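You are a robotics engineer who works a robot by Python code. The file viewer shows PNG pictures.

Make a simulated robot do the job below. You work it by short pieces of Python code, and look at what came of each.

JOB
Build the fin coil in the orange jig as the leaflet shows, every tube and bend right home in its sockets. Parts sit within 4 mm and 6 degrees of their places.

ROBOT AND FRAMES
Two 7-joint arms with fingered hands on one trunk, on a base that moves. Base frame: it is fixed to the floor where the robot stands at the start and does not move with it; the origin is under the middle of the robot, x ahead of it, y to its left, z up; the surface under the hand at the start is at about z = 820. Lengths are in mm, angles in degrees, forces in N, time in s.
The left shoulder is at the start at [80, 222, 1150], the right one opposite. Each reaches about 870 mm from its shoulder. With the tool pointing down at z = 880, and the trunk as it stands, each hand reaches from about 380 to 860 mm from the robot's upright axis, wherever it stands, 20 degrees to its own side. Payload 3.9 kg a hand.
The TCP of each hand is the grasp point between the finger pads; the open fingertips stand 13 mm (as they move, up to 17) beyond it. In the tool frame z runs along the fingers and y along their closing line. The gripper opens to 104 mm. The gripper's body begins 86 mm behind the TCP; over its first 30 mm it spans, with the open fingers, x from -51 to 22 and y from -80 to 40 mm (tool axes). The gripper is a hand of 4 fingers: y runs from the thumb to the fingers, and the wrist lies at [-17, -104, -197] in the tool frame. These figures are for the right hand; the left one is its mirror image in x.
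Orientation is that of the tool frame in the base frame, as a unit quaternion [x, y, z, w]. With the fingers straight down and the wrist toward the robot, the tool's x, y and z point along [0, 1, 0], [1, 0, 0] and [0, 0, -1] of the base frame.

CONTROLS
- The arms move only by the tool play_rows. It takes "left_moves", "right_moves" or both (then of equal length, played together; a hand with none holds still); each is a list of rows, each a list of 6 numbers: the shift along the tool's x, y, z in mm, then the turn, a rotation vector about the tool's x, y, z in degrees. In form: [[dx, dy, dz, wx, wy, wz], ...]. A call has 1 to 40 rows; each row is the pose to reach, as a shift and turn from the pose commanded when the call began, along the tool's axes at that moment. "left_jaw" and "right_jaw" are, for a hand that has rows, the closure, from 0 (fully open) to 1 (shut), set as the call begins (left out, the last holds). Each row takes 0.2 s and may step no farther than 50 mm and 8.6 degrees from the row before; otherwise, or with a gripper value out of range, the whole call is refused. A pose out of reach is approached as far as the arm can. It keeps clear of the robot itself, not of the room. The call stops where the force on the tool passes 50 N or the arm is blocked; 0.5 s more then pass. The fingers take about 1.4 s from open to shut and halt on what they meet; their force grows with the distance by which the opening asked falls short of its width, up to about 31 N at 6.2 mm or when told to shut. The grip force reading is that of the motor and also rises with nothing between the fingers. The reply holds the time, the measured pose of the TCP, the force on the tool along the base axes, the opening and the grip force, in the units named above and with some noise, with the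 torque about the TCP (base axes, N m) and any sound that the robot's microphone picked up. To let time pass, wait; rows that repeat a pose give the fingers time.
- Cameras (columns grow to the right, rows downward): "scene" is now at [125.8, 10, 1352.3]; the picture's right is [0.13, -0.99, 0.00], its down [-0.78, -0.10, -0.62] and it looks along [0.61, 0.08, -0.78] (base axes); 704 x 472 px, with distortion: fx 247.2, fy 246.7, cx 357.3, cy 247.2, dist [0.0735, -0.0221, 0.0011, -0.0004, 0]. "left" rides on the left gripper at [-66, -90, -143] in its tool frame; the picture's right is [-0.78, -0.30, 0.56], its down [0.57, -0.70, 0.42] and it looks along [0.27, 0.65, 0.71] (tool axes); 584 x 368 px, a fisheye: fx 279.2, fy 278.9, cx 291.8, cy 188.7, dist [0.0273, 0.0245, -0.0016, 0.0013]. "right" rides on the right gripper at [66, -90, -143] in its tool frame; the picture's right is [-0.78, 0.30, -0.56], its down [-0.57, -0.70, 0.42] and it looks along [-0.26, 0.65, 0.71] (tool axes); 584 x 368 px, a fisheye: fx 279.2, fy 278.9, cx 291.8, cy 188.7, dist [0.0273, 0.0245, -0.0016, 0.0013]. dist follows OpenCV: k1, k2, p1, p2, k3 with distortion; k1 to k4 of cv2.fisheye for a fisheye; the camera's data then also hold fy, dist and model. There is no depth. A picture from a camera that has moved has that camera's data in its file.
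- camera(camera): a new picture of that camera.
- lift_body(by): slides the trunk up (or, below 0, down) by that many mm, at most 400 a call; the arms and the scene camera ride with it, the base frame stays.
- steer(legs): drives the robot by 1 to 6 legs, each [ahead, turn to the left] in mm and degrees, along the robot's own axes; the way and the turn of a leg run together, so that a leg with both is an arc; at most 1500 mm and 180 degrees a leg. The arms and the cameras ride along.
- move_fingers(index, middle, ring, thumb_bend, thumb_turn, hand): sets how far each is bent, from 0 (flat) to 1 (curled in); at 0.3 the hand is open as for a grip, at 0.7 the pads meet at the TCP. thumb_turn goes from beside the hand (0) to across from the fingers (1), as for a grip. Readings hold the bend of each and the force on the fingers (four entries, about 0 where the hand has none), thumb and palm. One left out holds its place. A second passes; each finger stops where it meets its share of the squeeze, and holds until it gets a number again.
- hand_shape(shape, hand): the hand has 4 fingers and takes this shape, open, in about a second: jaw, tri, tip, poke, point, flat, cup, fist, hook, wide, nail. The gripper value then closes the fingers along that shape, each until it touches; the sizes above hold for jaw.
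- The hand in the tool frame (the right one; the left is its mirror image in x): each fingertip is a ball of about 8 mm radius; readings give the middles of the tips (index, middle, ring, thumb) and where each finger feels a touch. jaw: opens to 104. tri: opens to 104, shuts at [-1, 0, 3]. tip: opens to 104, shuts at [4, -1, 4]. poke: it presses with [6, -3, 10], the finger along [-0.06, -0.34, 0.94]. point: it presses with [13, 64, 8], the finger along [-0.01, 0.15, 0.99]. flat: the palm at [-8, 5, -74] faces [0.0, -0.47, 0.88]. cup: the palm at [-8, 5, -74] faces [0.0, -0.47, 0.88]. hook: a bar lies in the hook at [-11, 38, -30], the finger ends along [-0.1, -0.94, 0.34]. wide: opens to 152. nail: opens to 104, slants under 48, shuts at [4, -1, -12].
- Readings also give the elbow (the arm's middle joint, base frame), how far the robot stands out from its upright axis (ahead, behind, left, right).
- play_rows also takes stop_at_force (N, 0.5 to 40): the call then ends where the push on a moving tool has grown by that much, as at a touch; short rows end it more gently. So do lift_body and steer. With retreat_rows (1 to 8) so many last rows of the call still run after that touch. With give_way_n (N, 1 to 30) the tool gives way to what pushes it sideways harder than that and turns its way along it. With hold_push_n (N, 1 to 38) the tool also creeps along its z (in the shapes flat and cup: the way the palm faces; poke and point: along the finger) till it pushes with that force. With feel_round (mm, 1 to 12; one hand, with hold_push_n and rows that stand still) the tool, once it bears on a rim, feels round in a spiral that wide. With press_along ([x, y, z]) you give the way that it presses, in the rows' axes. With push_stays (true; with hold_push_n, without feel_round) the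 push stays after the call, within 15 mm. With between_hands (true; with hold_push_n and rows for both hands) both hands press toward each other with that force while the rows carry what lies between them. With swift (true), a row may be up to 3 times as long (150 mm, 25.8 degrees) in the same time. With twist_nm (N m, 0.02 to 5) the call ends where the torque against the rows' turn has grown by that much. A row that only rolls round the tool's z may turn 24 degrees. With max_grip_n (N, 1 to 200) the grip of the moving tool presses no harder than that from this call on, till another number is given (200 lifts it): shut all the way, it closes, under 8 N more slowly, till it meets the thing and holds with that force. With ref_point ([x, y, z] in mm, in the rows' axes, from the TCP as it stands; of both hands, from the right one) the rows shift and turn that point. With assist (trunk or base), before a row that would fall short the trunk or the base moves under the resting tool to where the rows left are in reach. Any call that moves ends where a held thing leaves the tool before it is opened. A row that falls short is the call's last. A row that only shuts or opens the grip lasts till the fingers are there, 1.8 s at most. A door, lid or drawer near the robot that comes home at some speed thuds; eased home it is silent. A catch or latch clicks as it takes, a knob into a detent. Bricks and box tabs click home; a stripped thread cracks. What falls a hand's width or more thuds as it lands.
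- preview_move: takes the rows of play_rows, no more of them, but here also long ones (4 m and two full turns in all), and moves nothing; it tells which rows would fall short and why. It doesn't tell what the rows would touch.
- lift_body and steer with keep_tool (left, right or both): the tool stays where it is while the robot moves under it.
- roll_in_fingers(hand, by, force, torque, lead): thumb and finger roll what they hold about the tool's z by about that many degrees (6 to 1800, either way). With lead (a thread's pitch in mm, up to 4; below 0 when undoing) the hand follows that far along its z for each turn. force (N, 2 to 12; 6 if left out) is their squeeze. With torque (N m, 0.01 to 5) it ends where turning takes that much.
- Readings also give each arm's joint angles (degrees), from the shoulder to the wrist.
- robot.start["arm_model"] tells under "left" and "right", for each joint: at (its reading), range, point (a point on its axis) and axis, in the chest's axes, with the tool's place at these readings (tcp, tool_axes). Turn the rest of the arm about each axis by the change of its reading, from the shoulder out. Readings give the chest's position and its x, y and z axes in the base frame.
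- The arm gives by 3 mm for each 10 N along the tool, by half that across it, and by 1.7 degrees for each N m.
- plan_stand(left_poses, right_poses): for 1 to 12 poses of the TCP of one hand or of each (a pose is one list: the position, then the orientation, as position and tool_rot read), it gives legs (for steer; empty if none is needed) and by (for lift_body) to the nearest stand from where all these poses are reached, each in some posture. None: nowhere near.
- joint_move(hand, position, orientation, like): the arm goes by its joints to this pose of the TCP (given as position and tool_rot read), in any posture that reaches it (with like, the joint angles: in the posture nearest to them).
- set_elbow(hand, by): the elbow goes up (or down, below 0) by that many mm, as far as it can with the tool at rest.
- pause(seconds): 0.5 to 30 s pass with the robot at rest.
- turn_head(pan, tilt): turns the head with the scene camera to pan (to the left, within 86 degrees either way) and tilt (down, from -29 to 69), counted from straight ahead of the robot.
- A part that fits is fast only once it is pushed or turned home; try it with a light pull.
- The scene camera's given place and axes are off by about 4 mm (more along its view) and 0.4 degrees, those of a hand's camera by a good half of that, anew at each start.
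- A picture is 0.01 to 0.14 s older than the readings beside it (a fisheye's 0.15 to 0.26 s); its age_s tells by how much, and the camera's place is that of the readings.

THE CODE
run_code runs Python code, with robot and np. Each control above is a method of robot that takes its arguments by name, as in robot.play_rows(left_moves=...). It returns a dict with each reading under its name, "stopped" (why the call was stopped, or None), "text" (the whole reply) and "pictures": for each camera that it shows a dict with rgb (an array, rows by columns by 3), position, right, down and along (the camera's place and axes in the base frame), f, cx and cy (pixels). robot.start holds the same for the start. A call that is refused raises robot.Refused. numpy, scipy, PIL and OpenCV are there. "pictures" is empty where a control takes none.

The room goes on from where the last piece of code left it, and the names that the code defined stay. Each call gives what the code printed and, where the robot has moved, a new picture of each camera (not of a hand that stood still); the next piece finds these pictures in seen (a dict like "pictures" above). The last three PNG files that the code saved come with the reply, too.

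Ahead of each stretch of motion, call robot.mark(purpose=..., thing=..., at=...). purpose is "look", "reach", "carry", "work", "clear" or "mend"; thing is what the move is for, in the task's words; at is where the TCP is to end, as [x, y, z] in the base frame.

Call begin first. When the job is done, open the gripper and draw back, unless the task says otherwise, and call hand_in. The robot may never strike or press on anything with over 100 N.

Request:
begin()

```text
The code runs in /workdir/runs/start0.
t: 0.0
left_position: [513.5, 366.9, 1153.5]
left_tool_rot: [0.707, 0.707, -0.001, 0.0]
left_contact_force: [1.1, 0.7, -0.3]
left_ft_torque: [-0.04, -0.01, -0.01]
left_width: 103.5
left_finger_force: 0.0
left_shape: jaw
left_bend: [0.3, 0.3, 0.3, 0.3, 0.98]
left_finger forces: [0.0, 0.0, 0.1, 0.0, 0.0, 0.0]
left_fingertips: [[-11.7, 58.7, 2.7], [11.3, 59.7, 2.9], [34.9, 60.2, -0.5], [0.1, -59.8, 0.3]]
left_joint angles: [28.5, 74.4, 11.6, 120.0, 74.4, -100.5, 33.3]
left_elbow: [178.5, 493.1, 1108.4]
right_position: [525.2, -123.6, 1136.9]
right_tool_rot: [0.707, 0.708, 0.0, 0.0]
right_contact_force: [0.4, 0.2, 0.0]
right_ft_torque: [-0.03, -0.02, 0.0]
right_width: 103.5
right_finger_force: 0.1
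right_shape: jaw
right_bend: [0.3, 0.3, 0.3, 0.3, 0.98]
right_finger forces: [0.0, 0.0, 0.0, 0.1, 0.1, 0.0]
right_fingertips: [[11.8, 58.6, 3.5], [-11.0, 60.6, 3.5], [-35.7, 58.6, 0.1], [-0.4, -60.4, 0.4]]
right_joint angles: [72.2, 63.8, -32.4, 107.5, -110.6, 99.7, -130.0]
right_elbow: [298.1, -422.1, 1180.5]
trunk travel left (down, up): [-600.0, 340.0]
robot x, y, heading: [2.3, 1.0, 0.0]
stands out: [603.0, 235.0, 570.0, 499.0]
chest position: [1.0, -0.1, 1147.5]
chest axes: [[1.0, 0.0, -0.0002], [0.0, 1.0, -0.0001], [0.0002, 0.0001, 1.0]]
head pan, tilt: [7.7, 51.6]
at 0 s; pictures: scene, right, left
```

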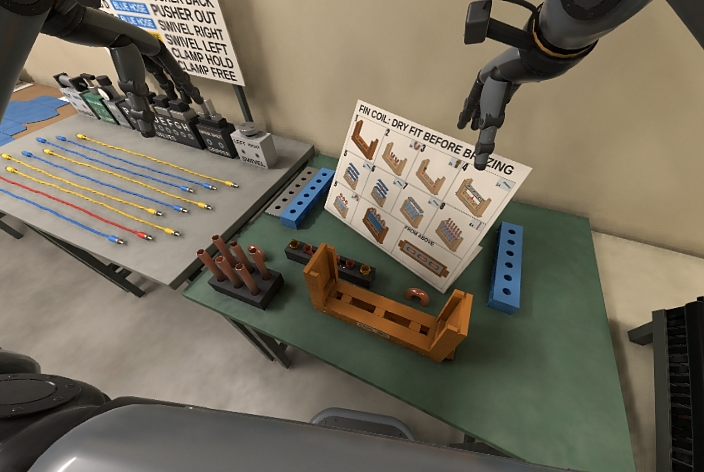

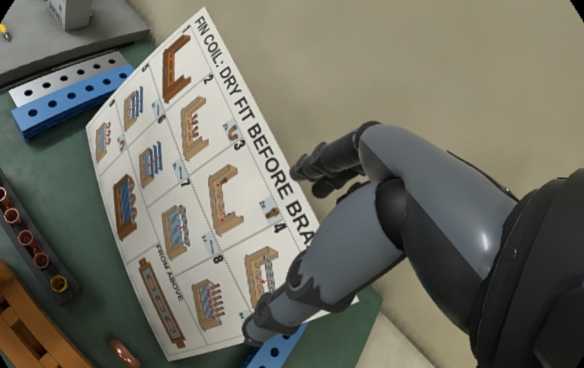

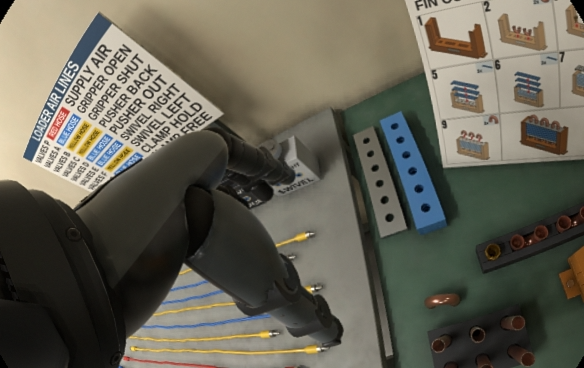

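```python
import cv2, os
from PIL import Image
print(os.getcwd())
print(robot.start.keys())
P=robot.start['pictures']
for k,v in P.items():
    print(k,{a:b for a,b in v.items() if a!='rgb'}, v['rgb'].shape)
print(robot.start['arm_model'])
def crop(p,x0,y0,x1,y1,s,name):
    im=p['rgb'] if isinstance(p,dict) else p
    c=im[y0:y1,x0:x1]
    c=cv2.resize(c,None,fx=s,fy=s,interpolation=cv2.INTER_CUBIC)
    Image.fromarray(c).save(name)
crop(P['scene'],310,90,540,300,5,'a.png')
crop(P['scene'],180,150,540,380,4,'b.png')
crop(P['right'],70,0,370,368,3.5,'c.png')
```

```text
/workdir/runs/start0
dict_keys(['stopped', 'text', 't', 'left_position', 'left_tool_rot', 'left_contact_force', 'left_ft_torque', 'left_width', 'left_finger_force', 'left_shape', 'left_bend', 'left_finger forces', 'left_fingertips', 'left_joint angles', 'left_elbow', 'right_position', 'right_tool_rot', 'right_contact_force', 'right_ft_torque', 'right_width', 'right_finger_force', 'right_shape', 'right_bend', 'right_finger forces', 'right_fingertips', 'right_joint angles', 'right_elbow', 'trunk travel left (down, up)', 'robot x, y, heading', 'stands out', 'chest position', 'chest axes', 'head pan, tilt', 'pictures', 'arm_model'])
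scene {'position': array([ 125.8,   10. , 1352.3]), 'right': array([ 0.1337, -0.991 ,  0.    ]), 'down': array([-0.7771, -0.1049, -0.6206]), 'along': array([ 0.615 ,  0.083 , -0.7842]), 'f': 247.2, 'cx': 357.3, 'cy': 247.2, 'fy': 246.7, 'dist': array([ 0.0735, -0.0221,  0.0011, -0.0004,  0.    ]), 'model': 'radial', 'age_s': 0.039} (472, 704, 3)
right {'position': array([ 436.5,  -58.4, 1280. ]), 'right': array([ 0.2964, -0.7769,  0.5556]), 'down': array([-0.7015, -0.5718, -0.4253]), 'along': array([ 0.6482, -0.2636, -0.7144]), 'f': 279.2, 'cx': 291.8, 'cy': 188.7, 'fy': 278.9, 'dist': array([ 0.0273,  0.0245, -0.0016,  0.0013]), 'model': 'fisheye', 'age_s': 0.215} (368, 584, 3)
left {'position': array([ 425.1,  301.9, 1297.4]), 'right': array([-0.2946, -0.7772, -0.556 ]), 'down': array([-0.702 ,  0.5708, -0.4259]), 'along': array([ 0.6484,  0.2649, -0.7138]), 'f': 279.2, 'cx': 291.8, 'cy': 188.7, 'fy': 278.9, 'dist': array([ 0.0273,  0.0245, -0.0016,  0.0013]), 'model': 'fisheye', 'age_s': 0.19} (368, 584, 3)
{'left': {'at': [28.5, 74.45, 11.57, 119.98, 74.43, -100.49, 33.31], 'range': [[-66.0, 170.0], [-23.0, 147.0], [-147.0, 147.0], [2.0, 144.0], [-164.0, 164.0], [-115.0, 115.0], [-172.0, 172.0]], 'point': [[69.8, 153.5, 0.1], [79.6, 222.2, 2.5], [102.0, 304.1, -15.3], [177.5, 492.9, -38.4], [255.4, 457.2, 35.3], [409.2, 383.6, 204.0], [442.3, 383.6, 160.0]], 'axis': [[0.0001, -0.9553, -0.2956], [0.8788, -0.141, 0.456], [-0.2581, -0.944, 0.2054], [0.5695, -0.3204, -0.757], [-0.547, 0.5397, -0.64], [-0.4382, -0.836, -0.3305], [-0.6018, -0.0002, 0.7986]], 'slides': [False, False, False, False, False, False, False], 'tcp': [513.6, 366.8, 7.4], 'tool_axes': [[-0.0005, 1.0, -0.0001], [1.0, 0.0005, 0.0], [0.0, -0.0001, -1.0]]}, 'right': {'at': [72.16, 63.82, -32.38, 107.48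, -110.6, 99.73, -129.98], 'range': [[-66.0, 170.0], [-23.0, 147.0], [-147.0, 147.0], [2.0, 144.0], [-164.0, 164.0], [-115.0, 115.0], [-172.0, 172.0]], 'point': [[69.8, -153.6, 0.1], [89.3, -218.9, 13.7], [146.1, -284.6, 14.9], [297.1, -421.2, 34.0], [365.4, -355.4, 95.5], [421.3, -140.8, 186.8], [454.3, -140.8, 142.9]], 'axis': [[-0.0001, -0.9554, 0.2955], [-0.3062, -0.2812, -0.9095], [0.6536, -0.7567, 0.0139], [-0.4205, -0.3479, 0.8379], [0.4039, 0.7553, 0.5162], [-0.6125, 0.6424, -0.4607], [0.6015, 0.0007, -0.7988]], 'slides': [False, False, False, False, False, False, False], 'tcp': [525.6, -123.9, -9.8], 'tool_axes': [[-0.0006, 1.0, 0.0004], [1.0, 0.0006, -0.0003], [-0.0003, 0.0004, -1.0]]}}
at 0 s; pictures: a.png, b.png, c.png
```

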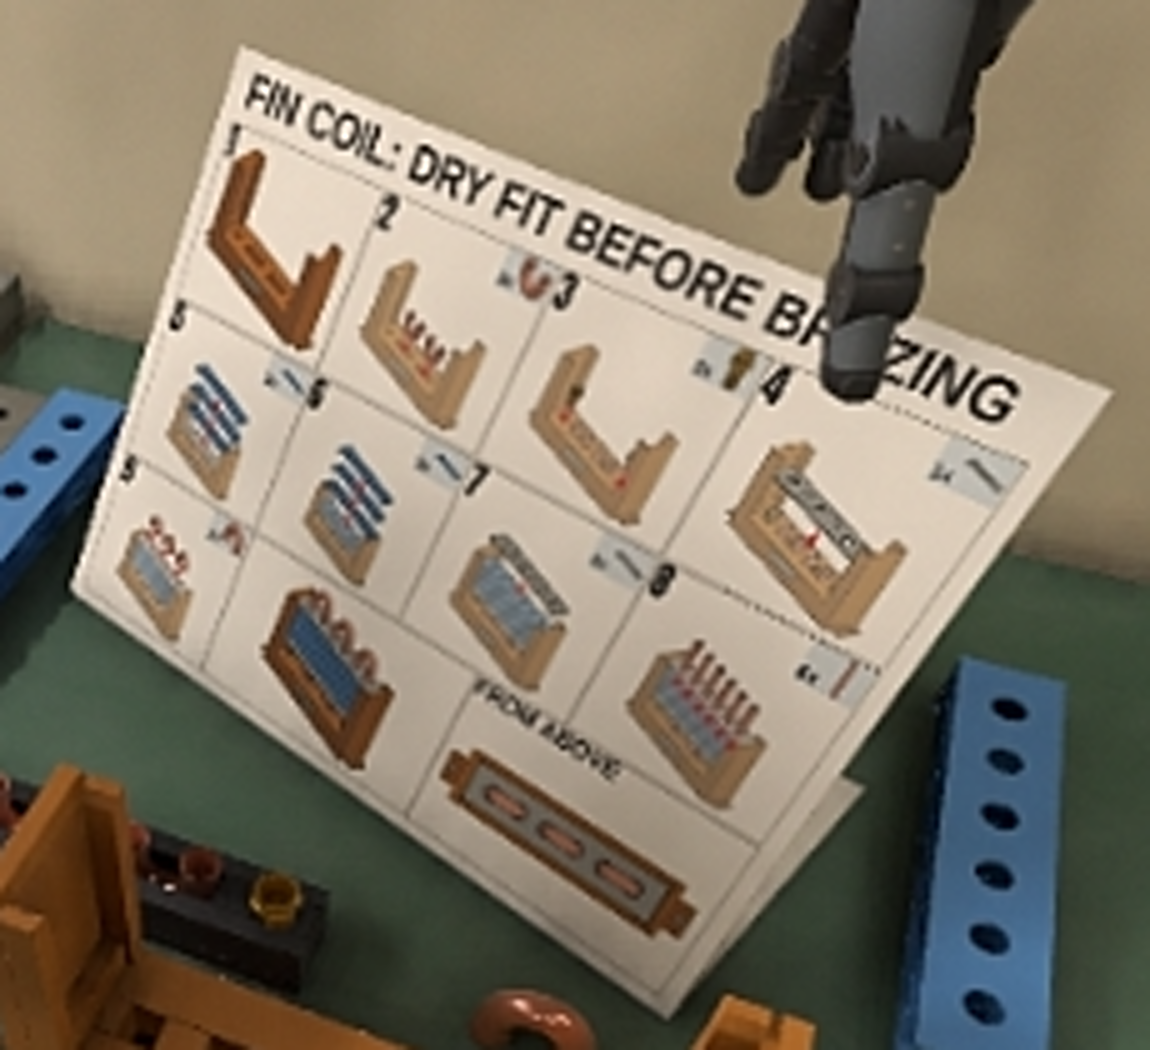

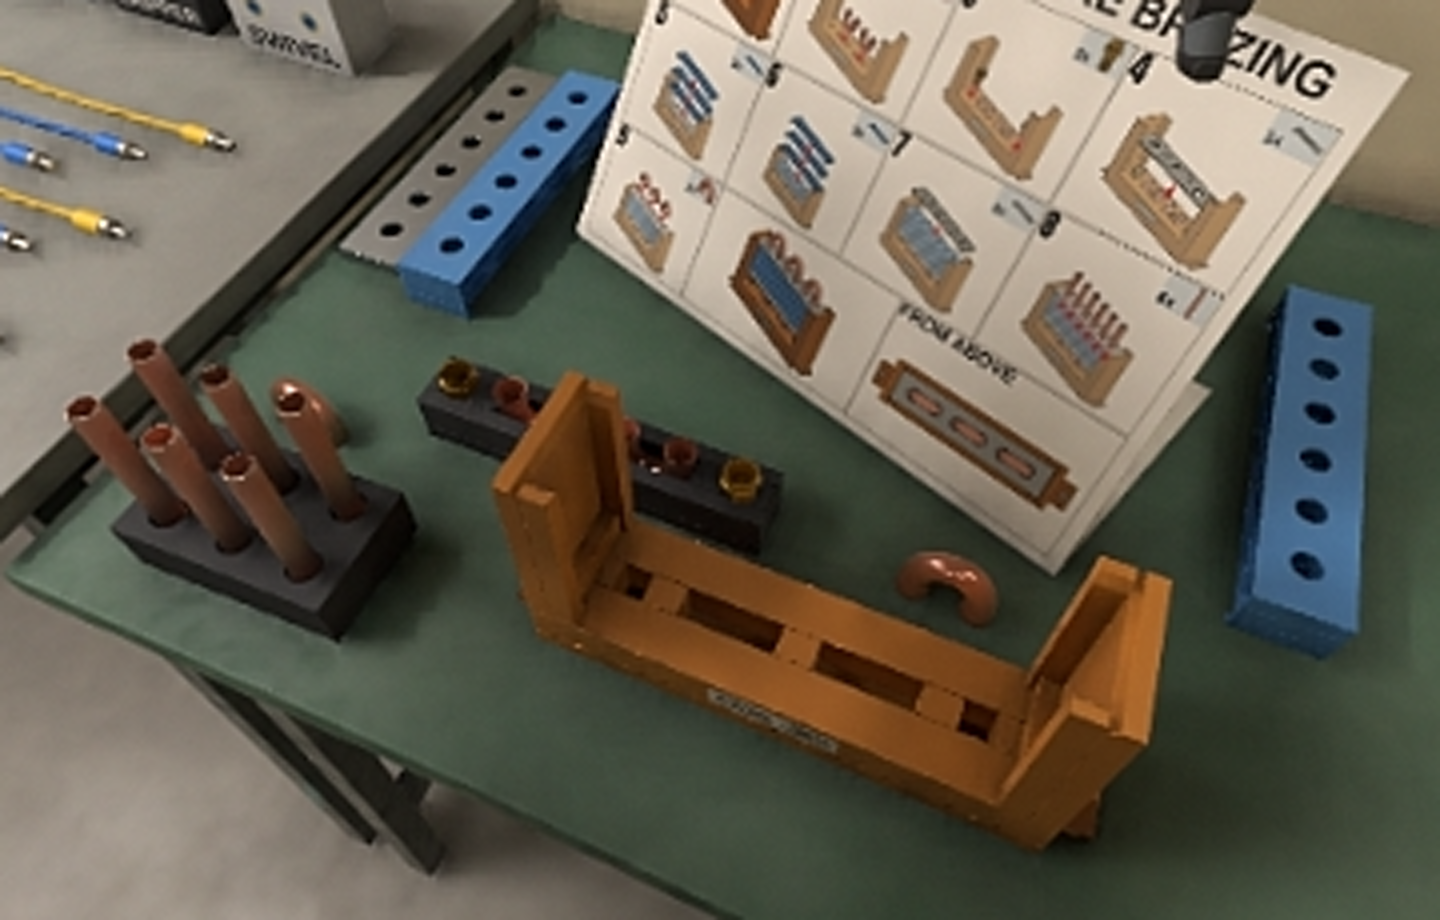

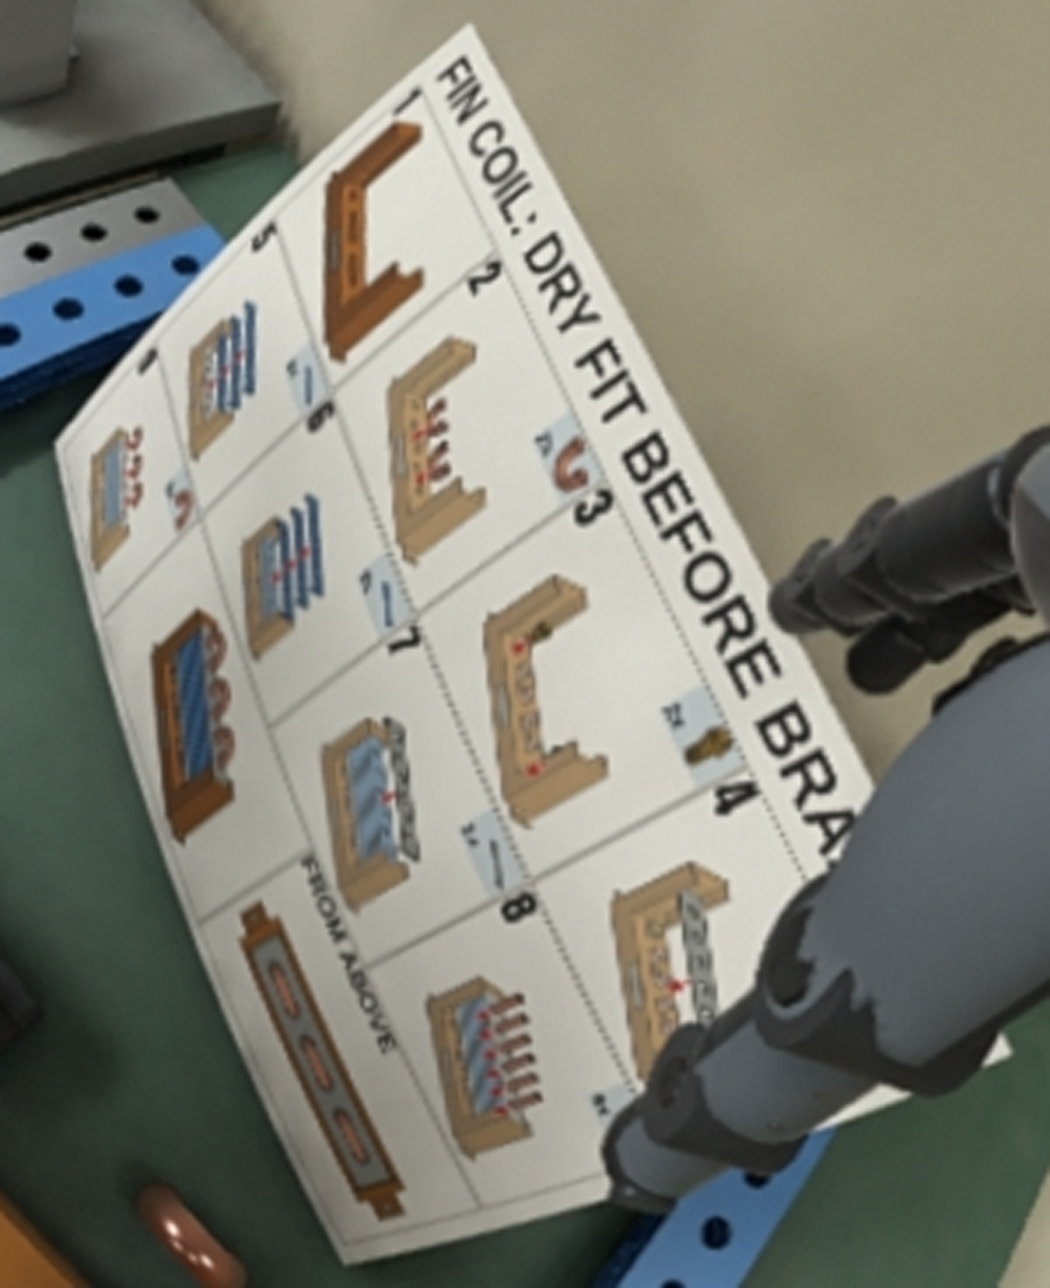

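```python
from scipy.spatial.transform import Rotation as Rot
from scipy.optimize import least_squares
import pickle
np.set_printoptions(precision=2,suppress=True,linewidth=160)
def Rcam(p):
    R=np.array([p['right'],p['down'],p['along']],float)
    U,S,Vt=np.linalg.svd(R); return U@Vt
def proj(p,X):
    X=np.atleast_2d(np.array(X,float))
    c=(X-p['position'])@Rcam(p).T
    d=p['dist']
    if p['model']=='fisheye':
        r=np.hypot(c[:,0],c[:,1])+1e-12
        th=np.arctan2(r,c[:,2])
        td=th*(1+d[0]*th**2+d[1]*th**4+d[2]*th**6+d[3]*th**8)
        x=c[:,0]/r*td; y=c[:,1]/r*td
    else:
        a=c[:,0]/c[:,2]; b=c[:,1]/c[:,2]; r2=a*a+b*b
        k=1+d[0]*r2+d[1]*r2**2+d[4]*r2**3
        x=a*k+2*d[2]*a*b+d[3]*(r2+2*a*a); y=b*k+d[2]*(r2+2*b*b)+2*d[3]*a*b
    return np.stack([x*p['f']+p['cx'],y*p['fy']+p['cy']],1)
def ray(p,uv):
    uv=np.atleast_2d(np.array(uv,float))
    x=(uv[:,0]-p['cx'])/p['f']; y=(uv[:,1]-p['cy'])/p['fy']; d=p['dist']
    if p['model']=='fisheye':
        td=np.hypot(x,y)+1e-12; th=td.copy()
        for i in range(20):
            f=th*(1+d[0]*th**2+d[1]*th**4+d[2]*th**6+d[3]*th**8)-td
            th-=f/(1+3*d[0]*th**2+5*d[1]*th**4+7*d[2]*th**6+9*d[3]*th**8)
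        v=np.stack([x/td*np.sin(th),y/td*np.sin(th),np.cos(th)],1)
    else:
        a,b=x.copy(),y.copy()
        for i in range(40):
            r2=a*a+b*b;k=1+d[0]*r2+d[1]*r2**2+d[4]*r2**3
            a,b=(x-2*d[2]*a*b-d[3]*(r2+2*a*a))/k,(y-d[2]*(r2+2*b*b)-2*d[3]*a*b)/k
        v=np.stack([a,b,np.ones_like(a)],1); v/=np.linalg.norm(v,axis=1)[:,None]
    return v@Rcam(p)
def onz(p,uv,z):
    v=ray(p,uv); t=(z-p['position'][2])/v[:,2]
    return p['position']+v*t[:,None]
def tri(obs):
    A=np.zeros((3,3));b=np.zeros(3)
    for p,uv in obs:
        v=ray(p,uv)[0]; M=np.eye(3)-np.outer(v,v); A+=M; b+=M@p['position']
    X=np.linalg.solve(A,b)
    return X,[np.round(proj(p,X)[0]-uv,1) for p,uv in obs]
def snap(cam,n=6):
    acc=None
    for i in range(n):
        p=robot.camera(camera=cam)['pictures'][cam]
        acc=p['rgb'].astype(float) if acc is None else acc+p['rgb']
    p=dict(p); p['rgb']=np.clip(acc/n+.5,0,255).astype(np.uint8); return p
def zoom(p,x0,y0,x1,y1,s,name=None,pts=None,gamma=1.0,step=10,lines=None):
    im=p['rgb']
    x0,y0,x1,y1=[int(round(a)) for a in (x0,y0,x1,y1)]
    M=np.array([[s,0,-x0*s],[0,s,-y0*s]],float)
    c=cv2.warpAffine(im,M,(int((x1-x0)*s),int((y1-y0)*s)),flags=cv2.INTER_CUBIC)
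    if gamma!=1: c=(255*(c/255.)**gamma).astype(np.uint8)
    c=np.ascontiguousarray(c)
    for x in range((x0//step+1)*step,x1,step):
        cv2.line(c,(int((x-x0)*s),0),(int((x-x0)*s),8),(255,255,0),1); cv2.putText(c,str(x),(int((x-x0)*s)-12,20),0,0.38,(255,255,0),1)
    for y in range((y0//step+1)*step,y1,step):
        cv2.line(c,(0,int((y-y0)*s)),(8,int((y-y0)*s)),(255,255,0),1); cv2.putText(c,str(y),(10,int((y-y0)*s)+4),0,0.38,(255,255,0),1)
    if pts is not None:
        for u,v in np.atleast_2d(pts):
            cv2.drawMarker(c,(int(round((u-x0)*s)),int(round((v-y0)*s))),(0,255,255),cv2.MARKER_CROSS,9,1)
    if lines is not None:
        for L in lines:
            q=((np.array(L)-[x0,y0])*s*16).round().astype(np.int32)
            cv2.polylines(c,[q],False,(0,255,255),1,cv2.LINE_AA,4)
    if name: Image.fromarray(c).save(name)
    return c
S0=snap('scene',8);R0=snap('right',8);L0=snap('left',8)
zoom(L0,330,90,584,368,4,'a.png',gamma=0.7,step=20)
zoom(R0,0,130,200,368,4.5,'b.png',gamma=0.7,step=20)
zoom(S0,180,210,400,340,6,'c.png',gamma=0.7)
```

```text
at 0 s; pictures: a.png, b.png, c.png
```

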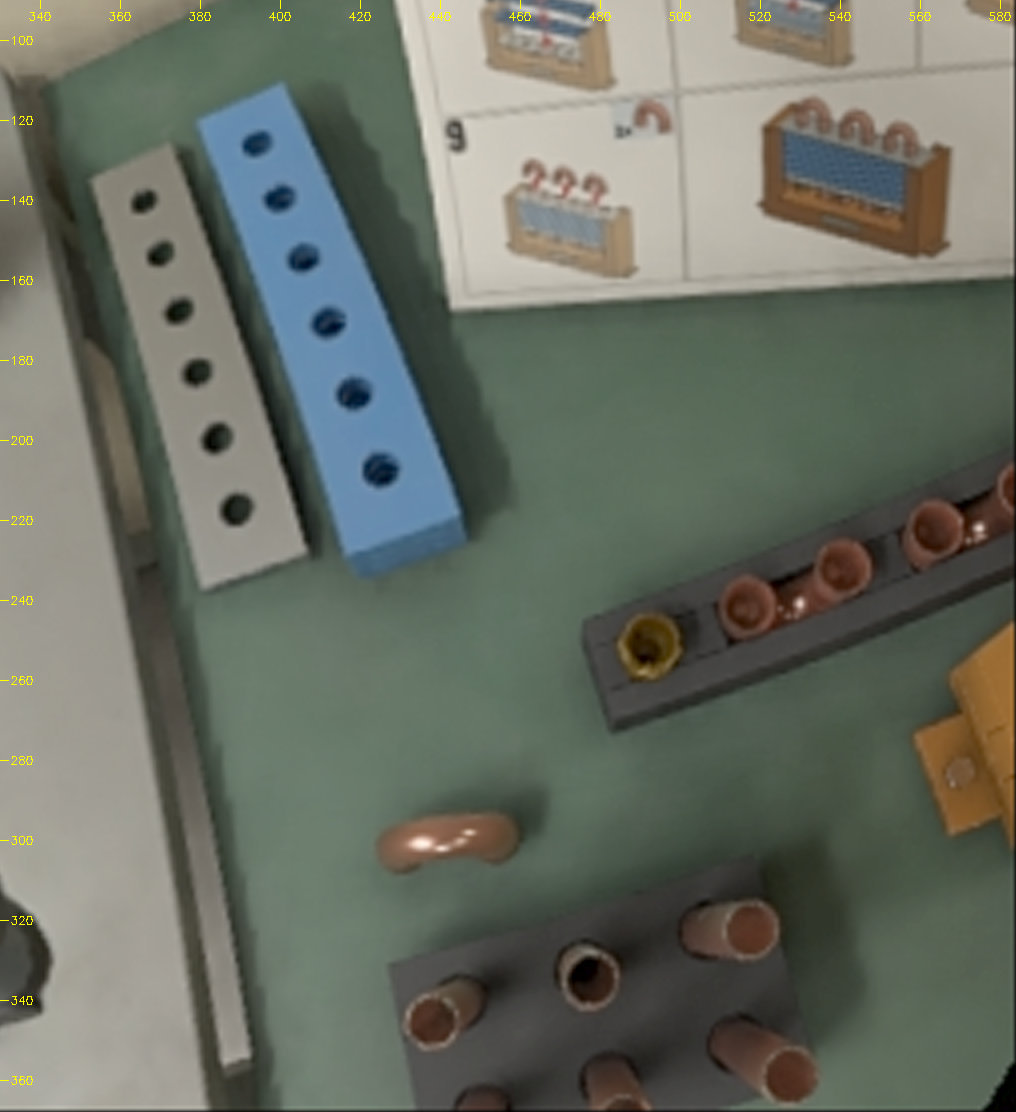

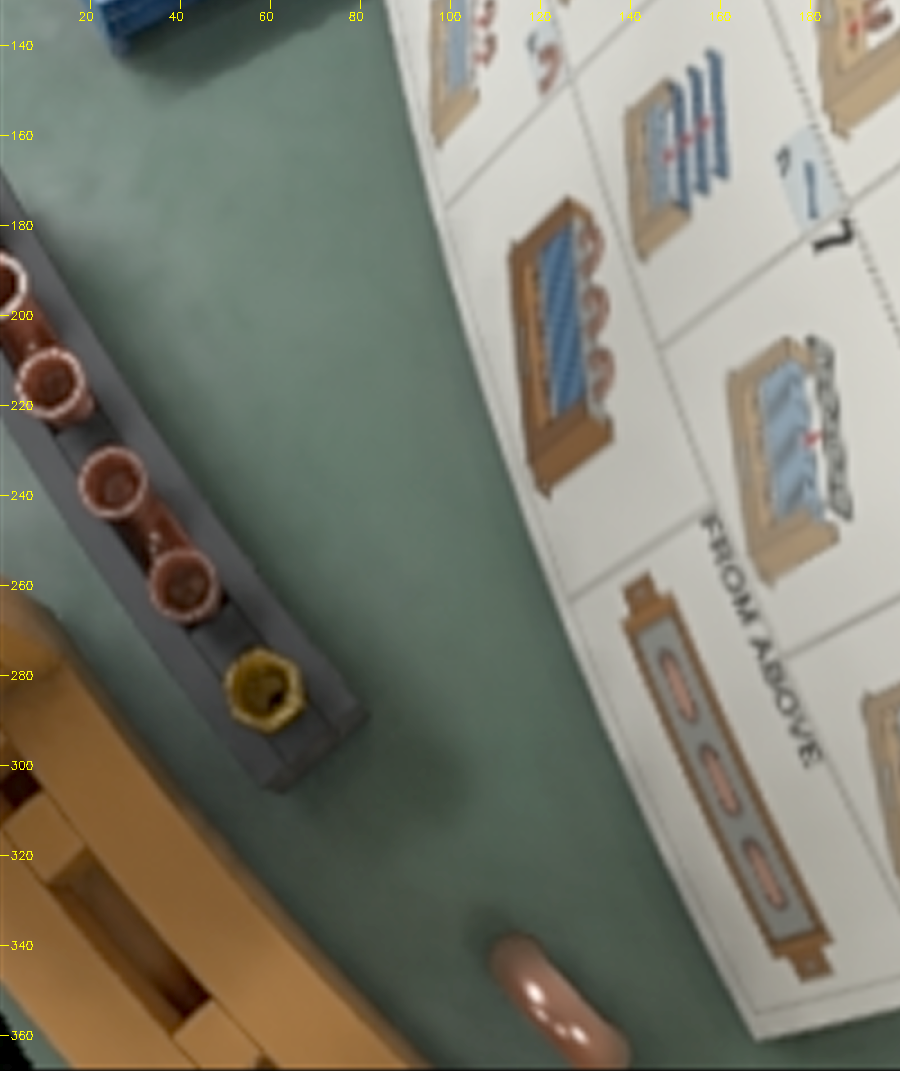

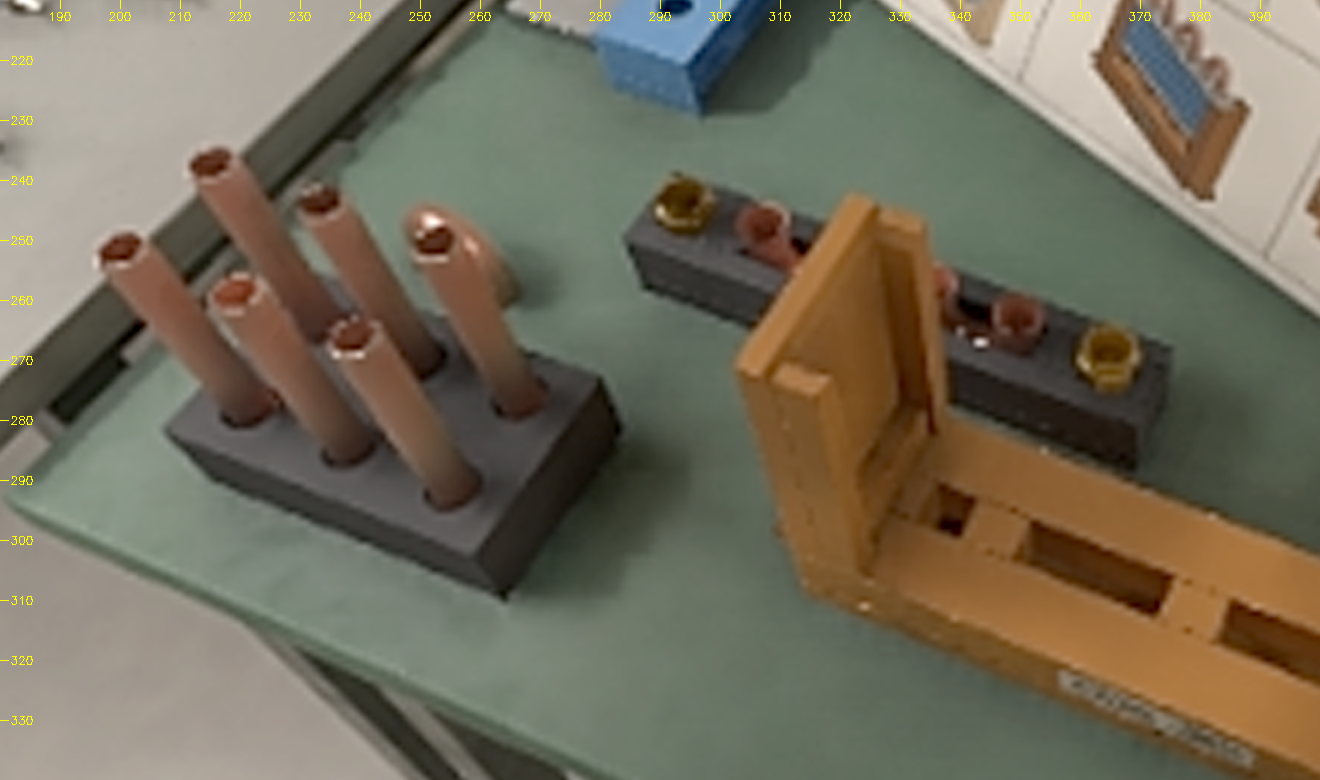

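```python
zoom(S0,390,210,560,380,7,'a.png',gamma=0.7)
zoom(S0,255,150,375,250,10,'b.png',gamma=0.8)
zoom(L0,400,0,584,170,7,'c.png',gamma=1.2)
```

```text
at 0 s; pictures: a.png, b.png, c.png
```

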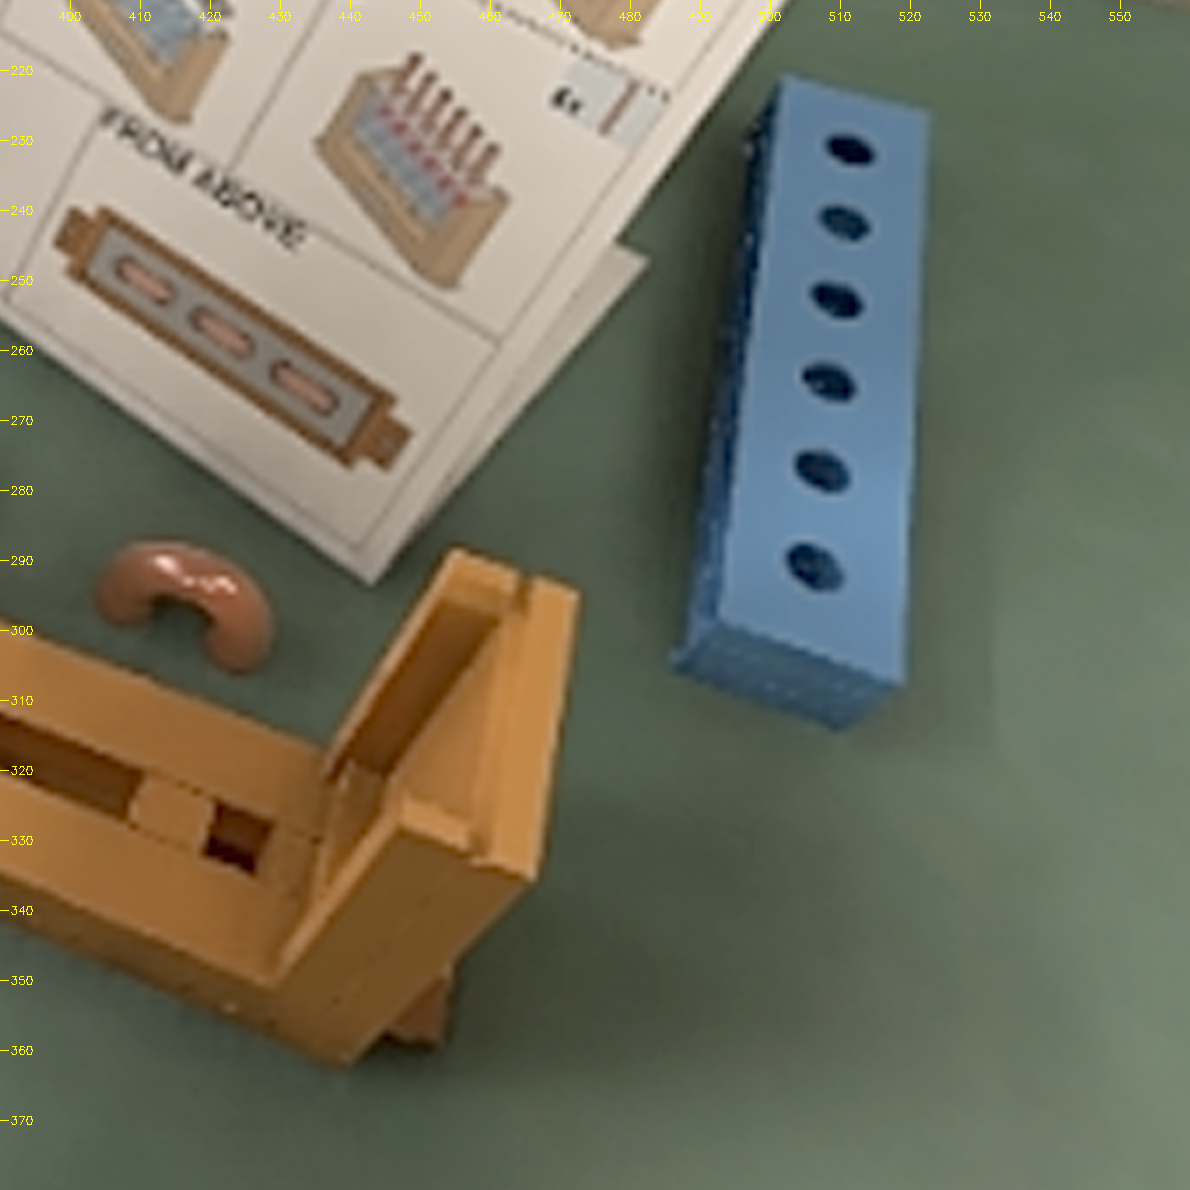

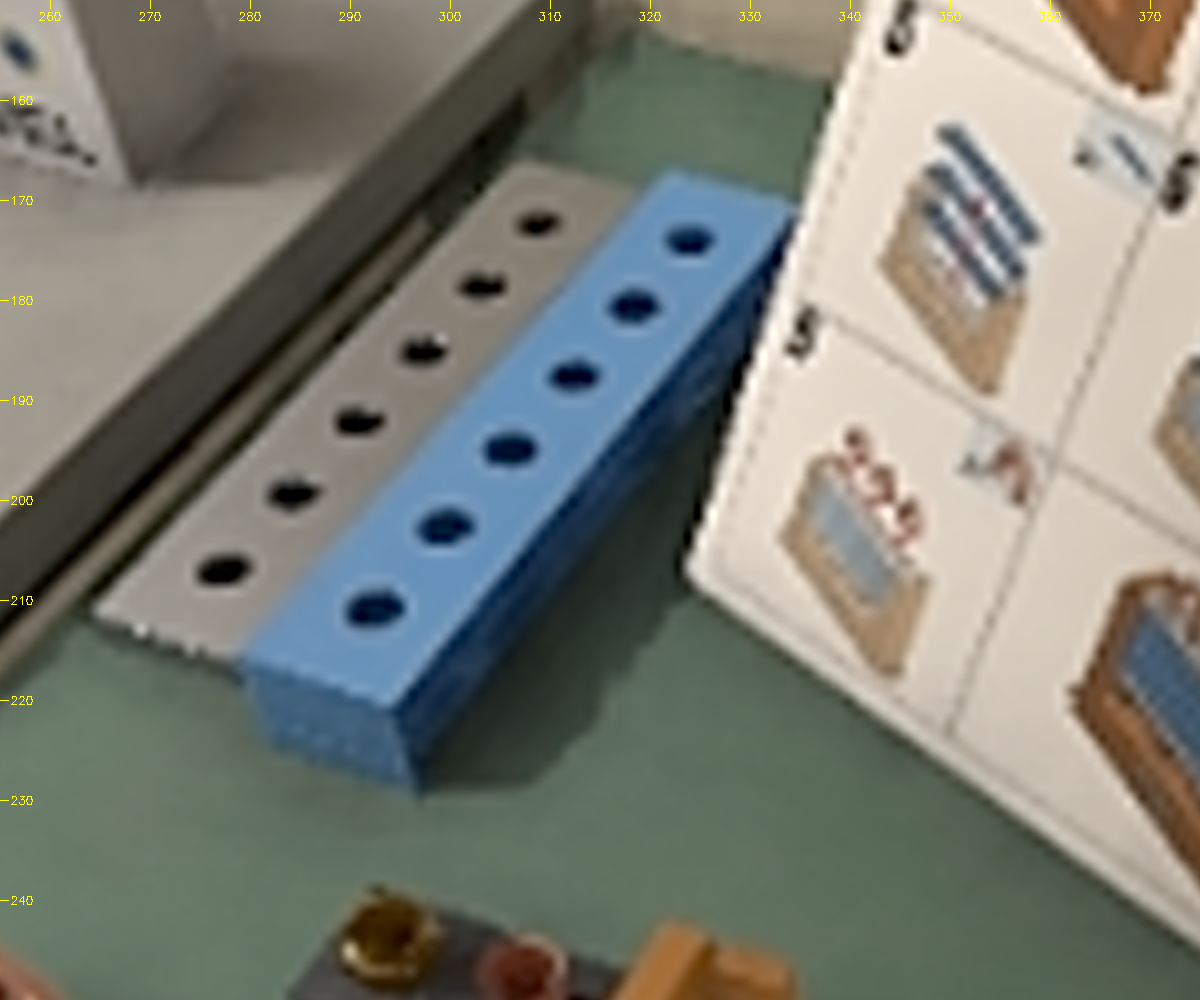

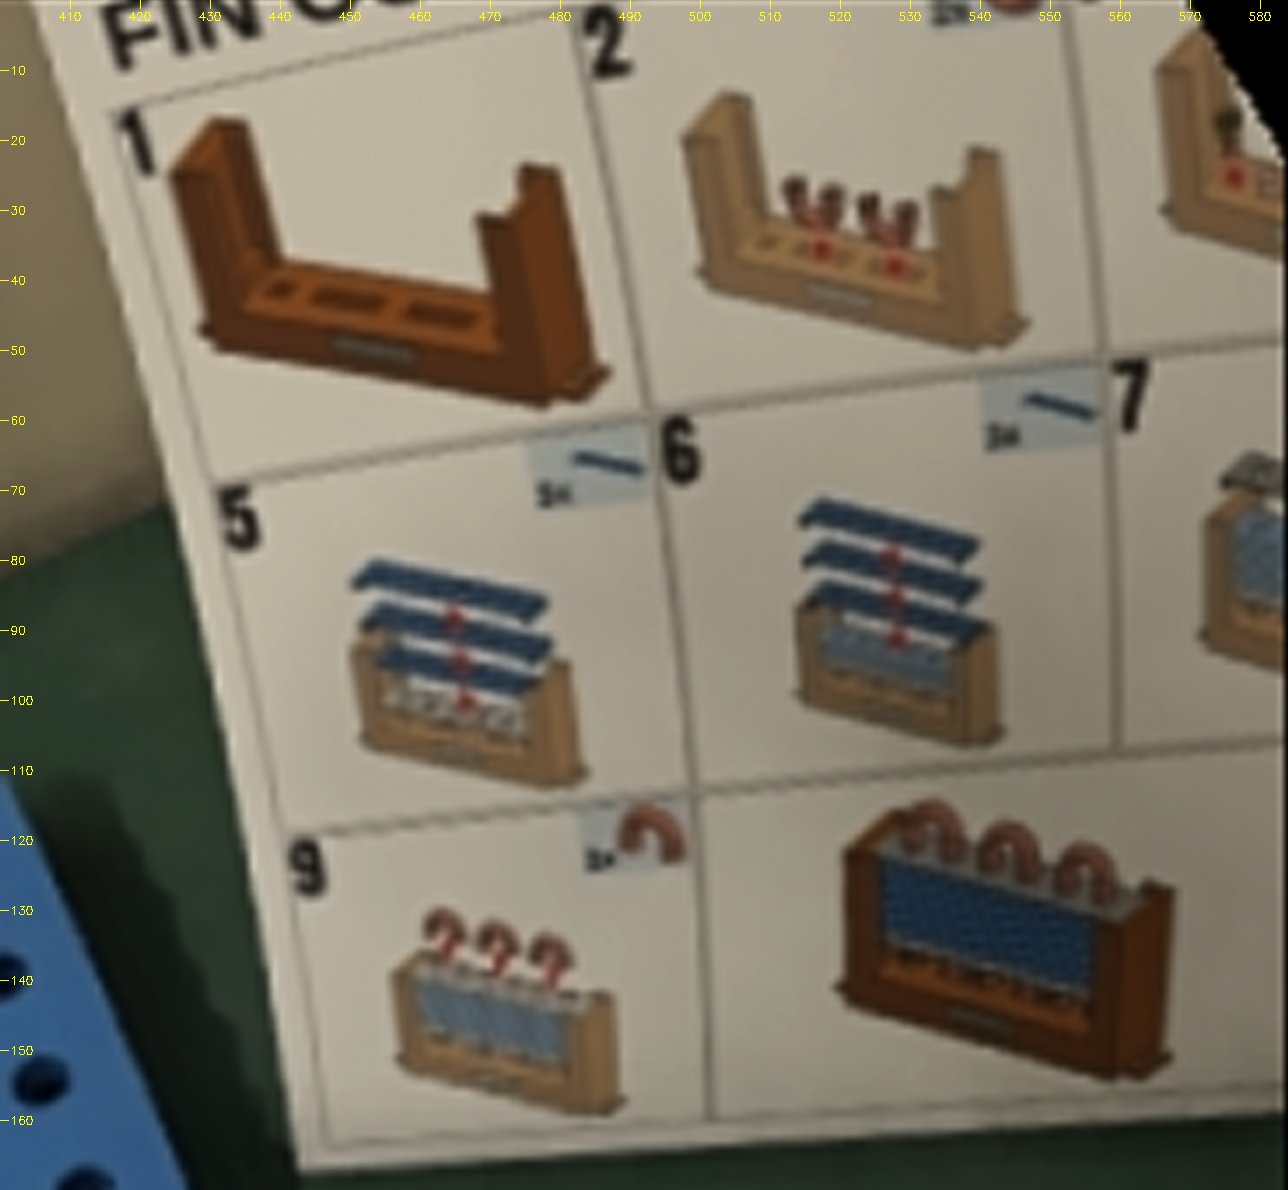

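```python
gS=[(277.3,207),(284.3,199.4),(290.9,192.1),(297.3,185.2),(303.2,178.6),(308.8,172.3)]
gL=[(389.3,217.3),(384.4,199.5),(379.4,183),(374.7,167.7),(370.1,153.4),(366,140.3)]
bS=[(292.4,210.9),(299.4,202.6),(306,194.9),(312.4,187.6),(318.4,180.6),(324,174)]
bL=[(425.1,207.5),(418.5,188.4),(412.1,170.8),(405.8,154.4),(399.9,139.5),(394.3,125.8)]
for a,b in zip(gS,gL): print('grey',*tri([(S0,a),(L0,b)]))
for a,b in zip(bS,bL): print('blue',*tri([(S0,a),(L0,b)]))
print('stubL',*tri([(S0,(294,243)),(L0,(492.5,251.5))]))
print('stubR',*tri([(S0,(364.7,269)),(R0,(58.8,283))]))
print('b1a',*tri([(S0,(307.2,247)),(L0,(517,241.5))]))
print('b2b',*tri([(S0,(349.7,262.5)),(R0,(40.8,260))]))
print('tube',*tri([(S0,(215.5,237.3)),(L0,(438,345))]))
print('tube',*tri([(S0,(233.5,243.5)),(L0,(477.5,334.5))]))
print('tube',*tri([(S0,(252.5,250)),(L0,(517.5,322.5))]))
print('tube',*tri([(S0,(239,266)),(L0,(527.8,358.7))]))
zoom(R0,0,30,160,160,8,'a.png',gamma=0.8)
zoom(S0,295,235,485,370,7,'b.png',gamma=0.8)
zoom(R0,0,240,160,368,8,'c.png',gamma=0.8)
```

```text
grey [646.3  322.04 841.77] [array([-0.1,  0.1]), array([ 0. , -0.2])]
grey [681.86 311.96 842.13] [array([-0.1,  0.1]), array([ 0. , -0.2])]
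grey [717.83 302.22 842.33] [array([-0.1,  0.1]), array([ 0. , -0.3])]
grey [754.11 292.21 842.06] [array([-0.2,  0.2]), array([ 0. , -0.5])]
grey [790.2  282.36 842.35] [array([-0.2,  0.3]), array([-0. , -0.6])]
grey [825.03 272.14 843.46] [array([-0.2,  0.3]), array([-0. , -0.6])]
blue [613.84 262.04 863.51] [array([-0.3,  0.2]), array([ 0.1, -0.6])]
blue [649.42 251.74 864.37] [array([-0.3,  0.3]), array([ 0. , -0.7])]
blue [685.   241.46 864.71] [array([-0.3,  0.3]), array([ 0. , -0.7])]
blue [721.55 230.99 864.33] [array([-0.3,  0.3]), array([-0. , -0.7])]
blue [757.41 220.51 864.65] [array([-0.3,  0.4]), array([-0. , -0.8])]
blue [792.99 210.1  865.13] [array([-0.3,  0.4]), array([-0.1, -0.8])]
stubL [491.49 219.1  874.55] [array([-0.5,  0.3]), array([ 0.2, -1. ])]
stubR [439.56  33.53 873.04] [array([0.7, 0.3]), array([-0.9, -1. ])]
b1a [481.69 182.65 876.87] [array([-0.4,  0.4]), array([ 0.1, -1. ])]
b2b [449.22  69.7  878.15] [array([0.8, 0.4]), array([-0.9, -1.3])]
tube [420.65 341.78 960.27] [array([ 0.3, -0.1]), array([-0.1,  0.4])]
tube [409.43 299.13 960.71] [array([ 0.2, -0.1]), array([-0.1,  0.3])]
tube [397.95 256.22 960.71] [array([-0.2,  0.1]), array([ 0.1, -0.5])]
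tube [359.51 266.19 959.45] [array([ 0.1, -0. ]), array([-0. ,  0.1])]
at 0 s; pictures: a.png, b.png, c.png
```

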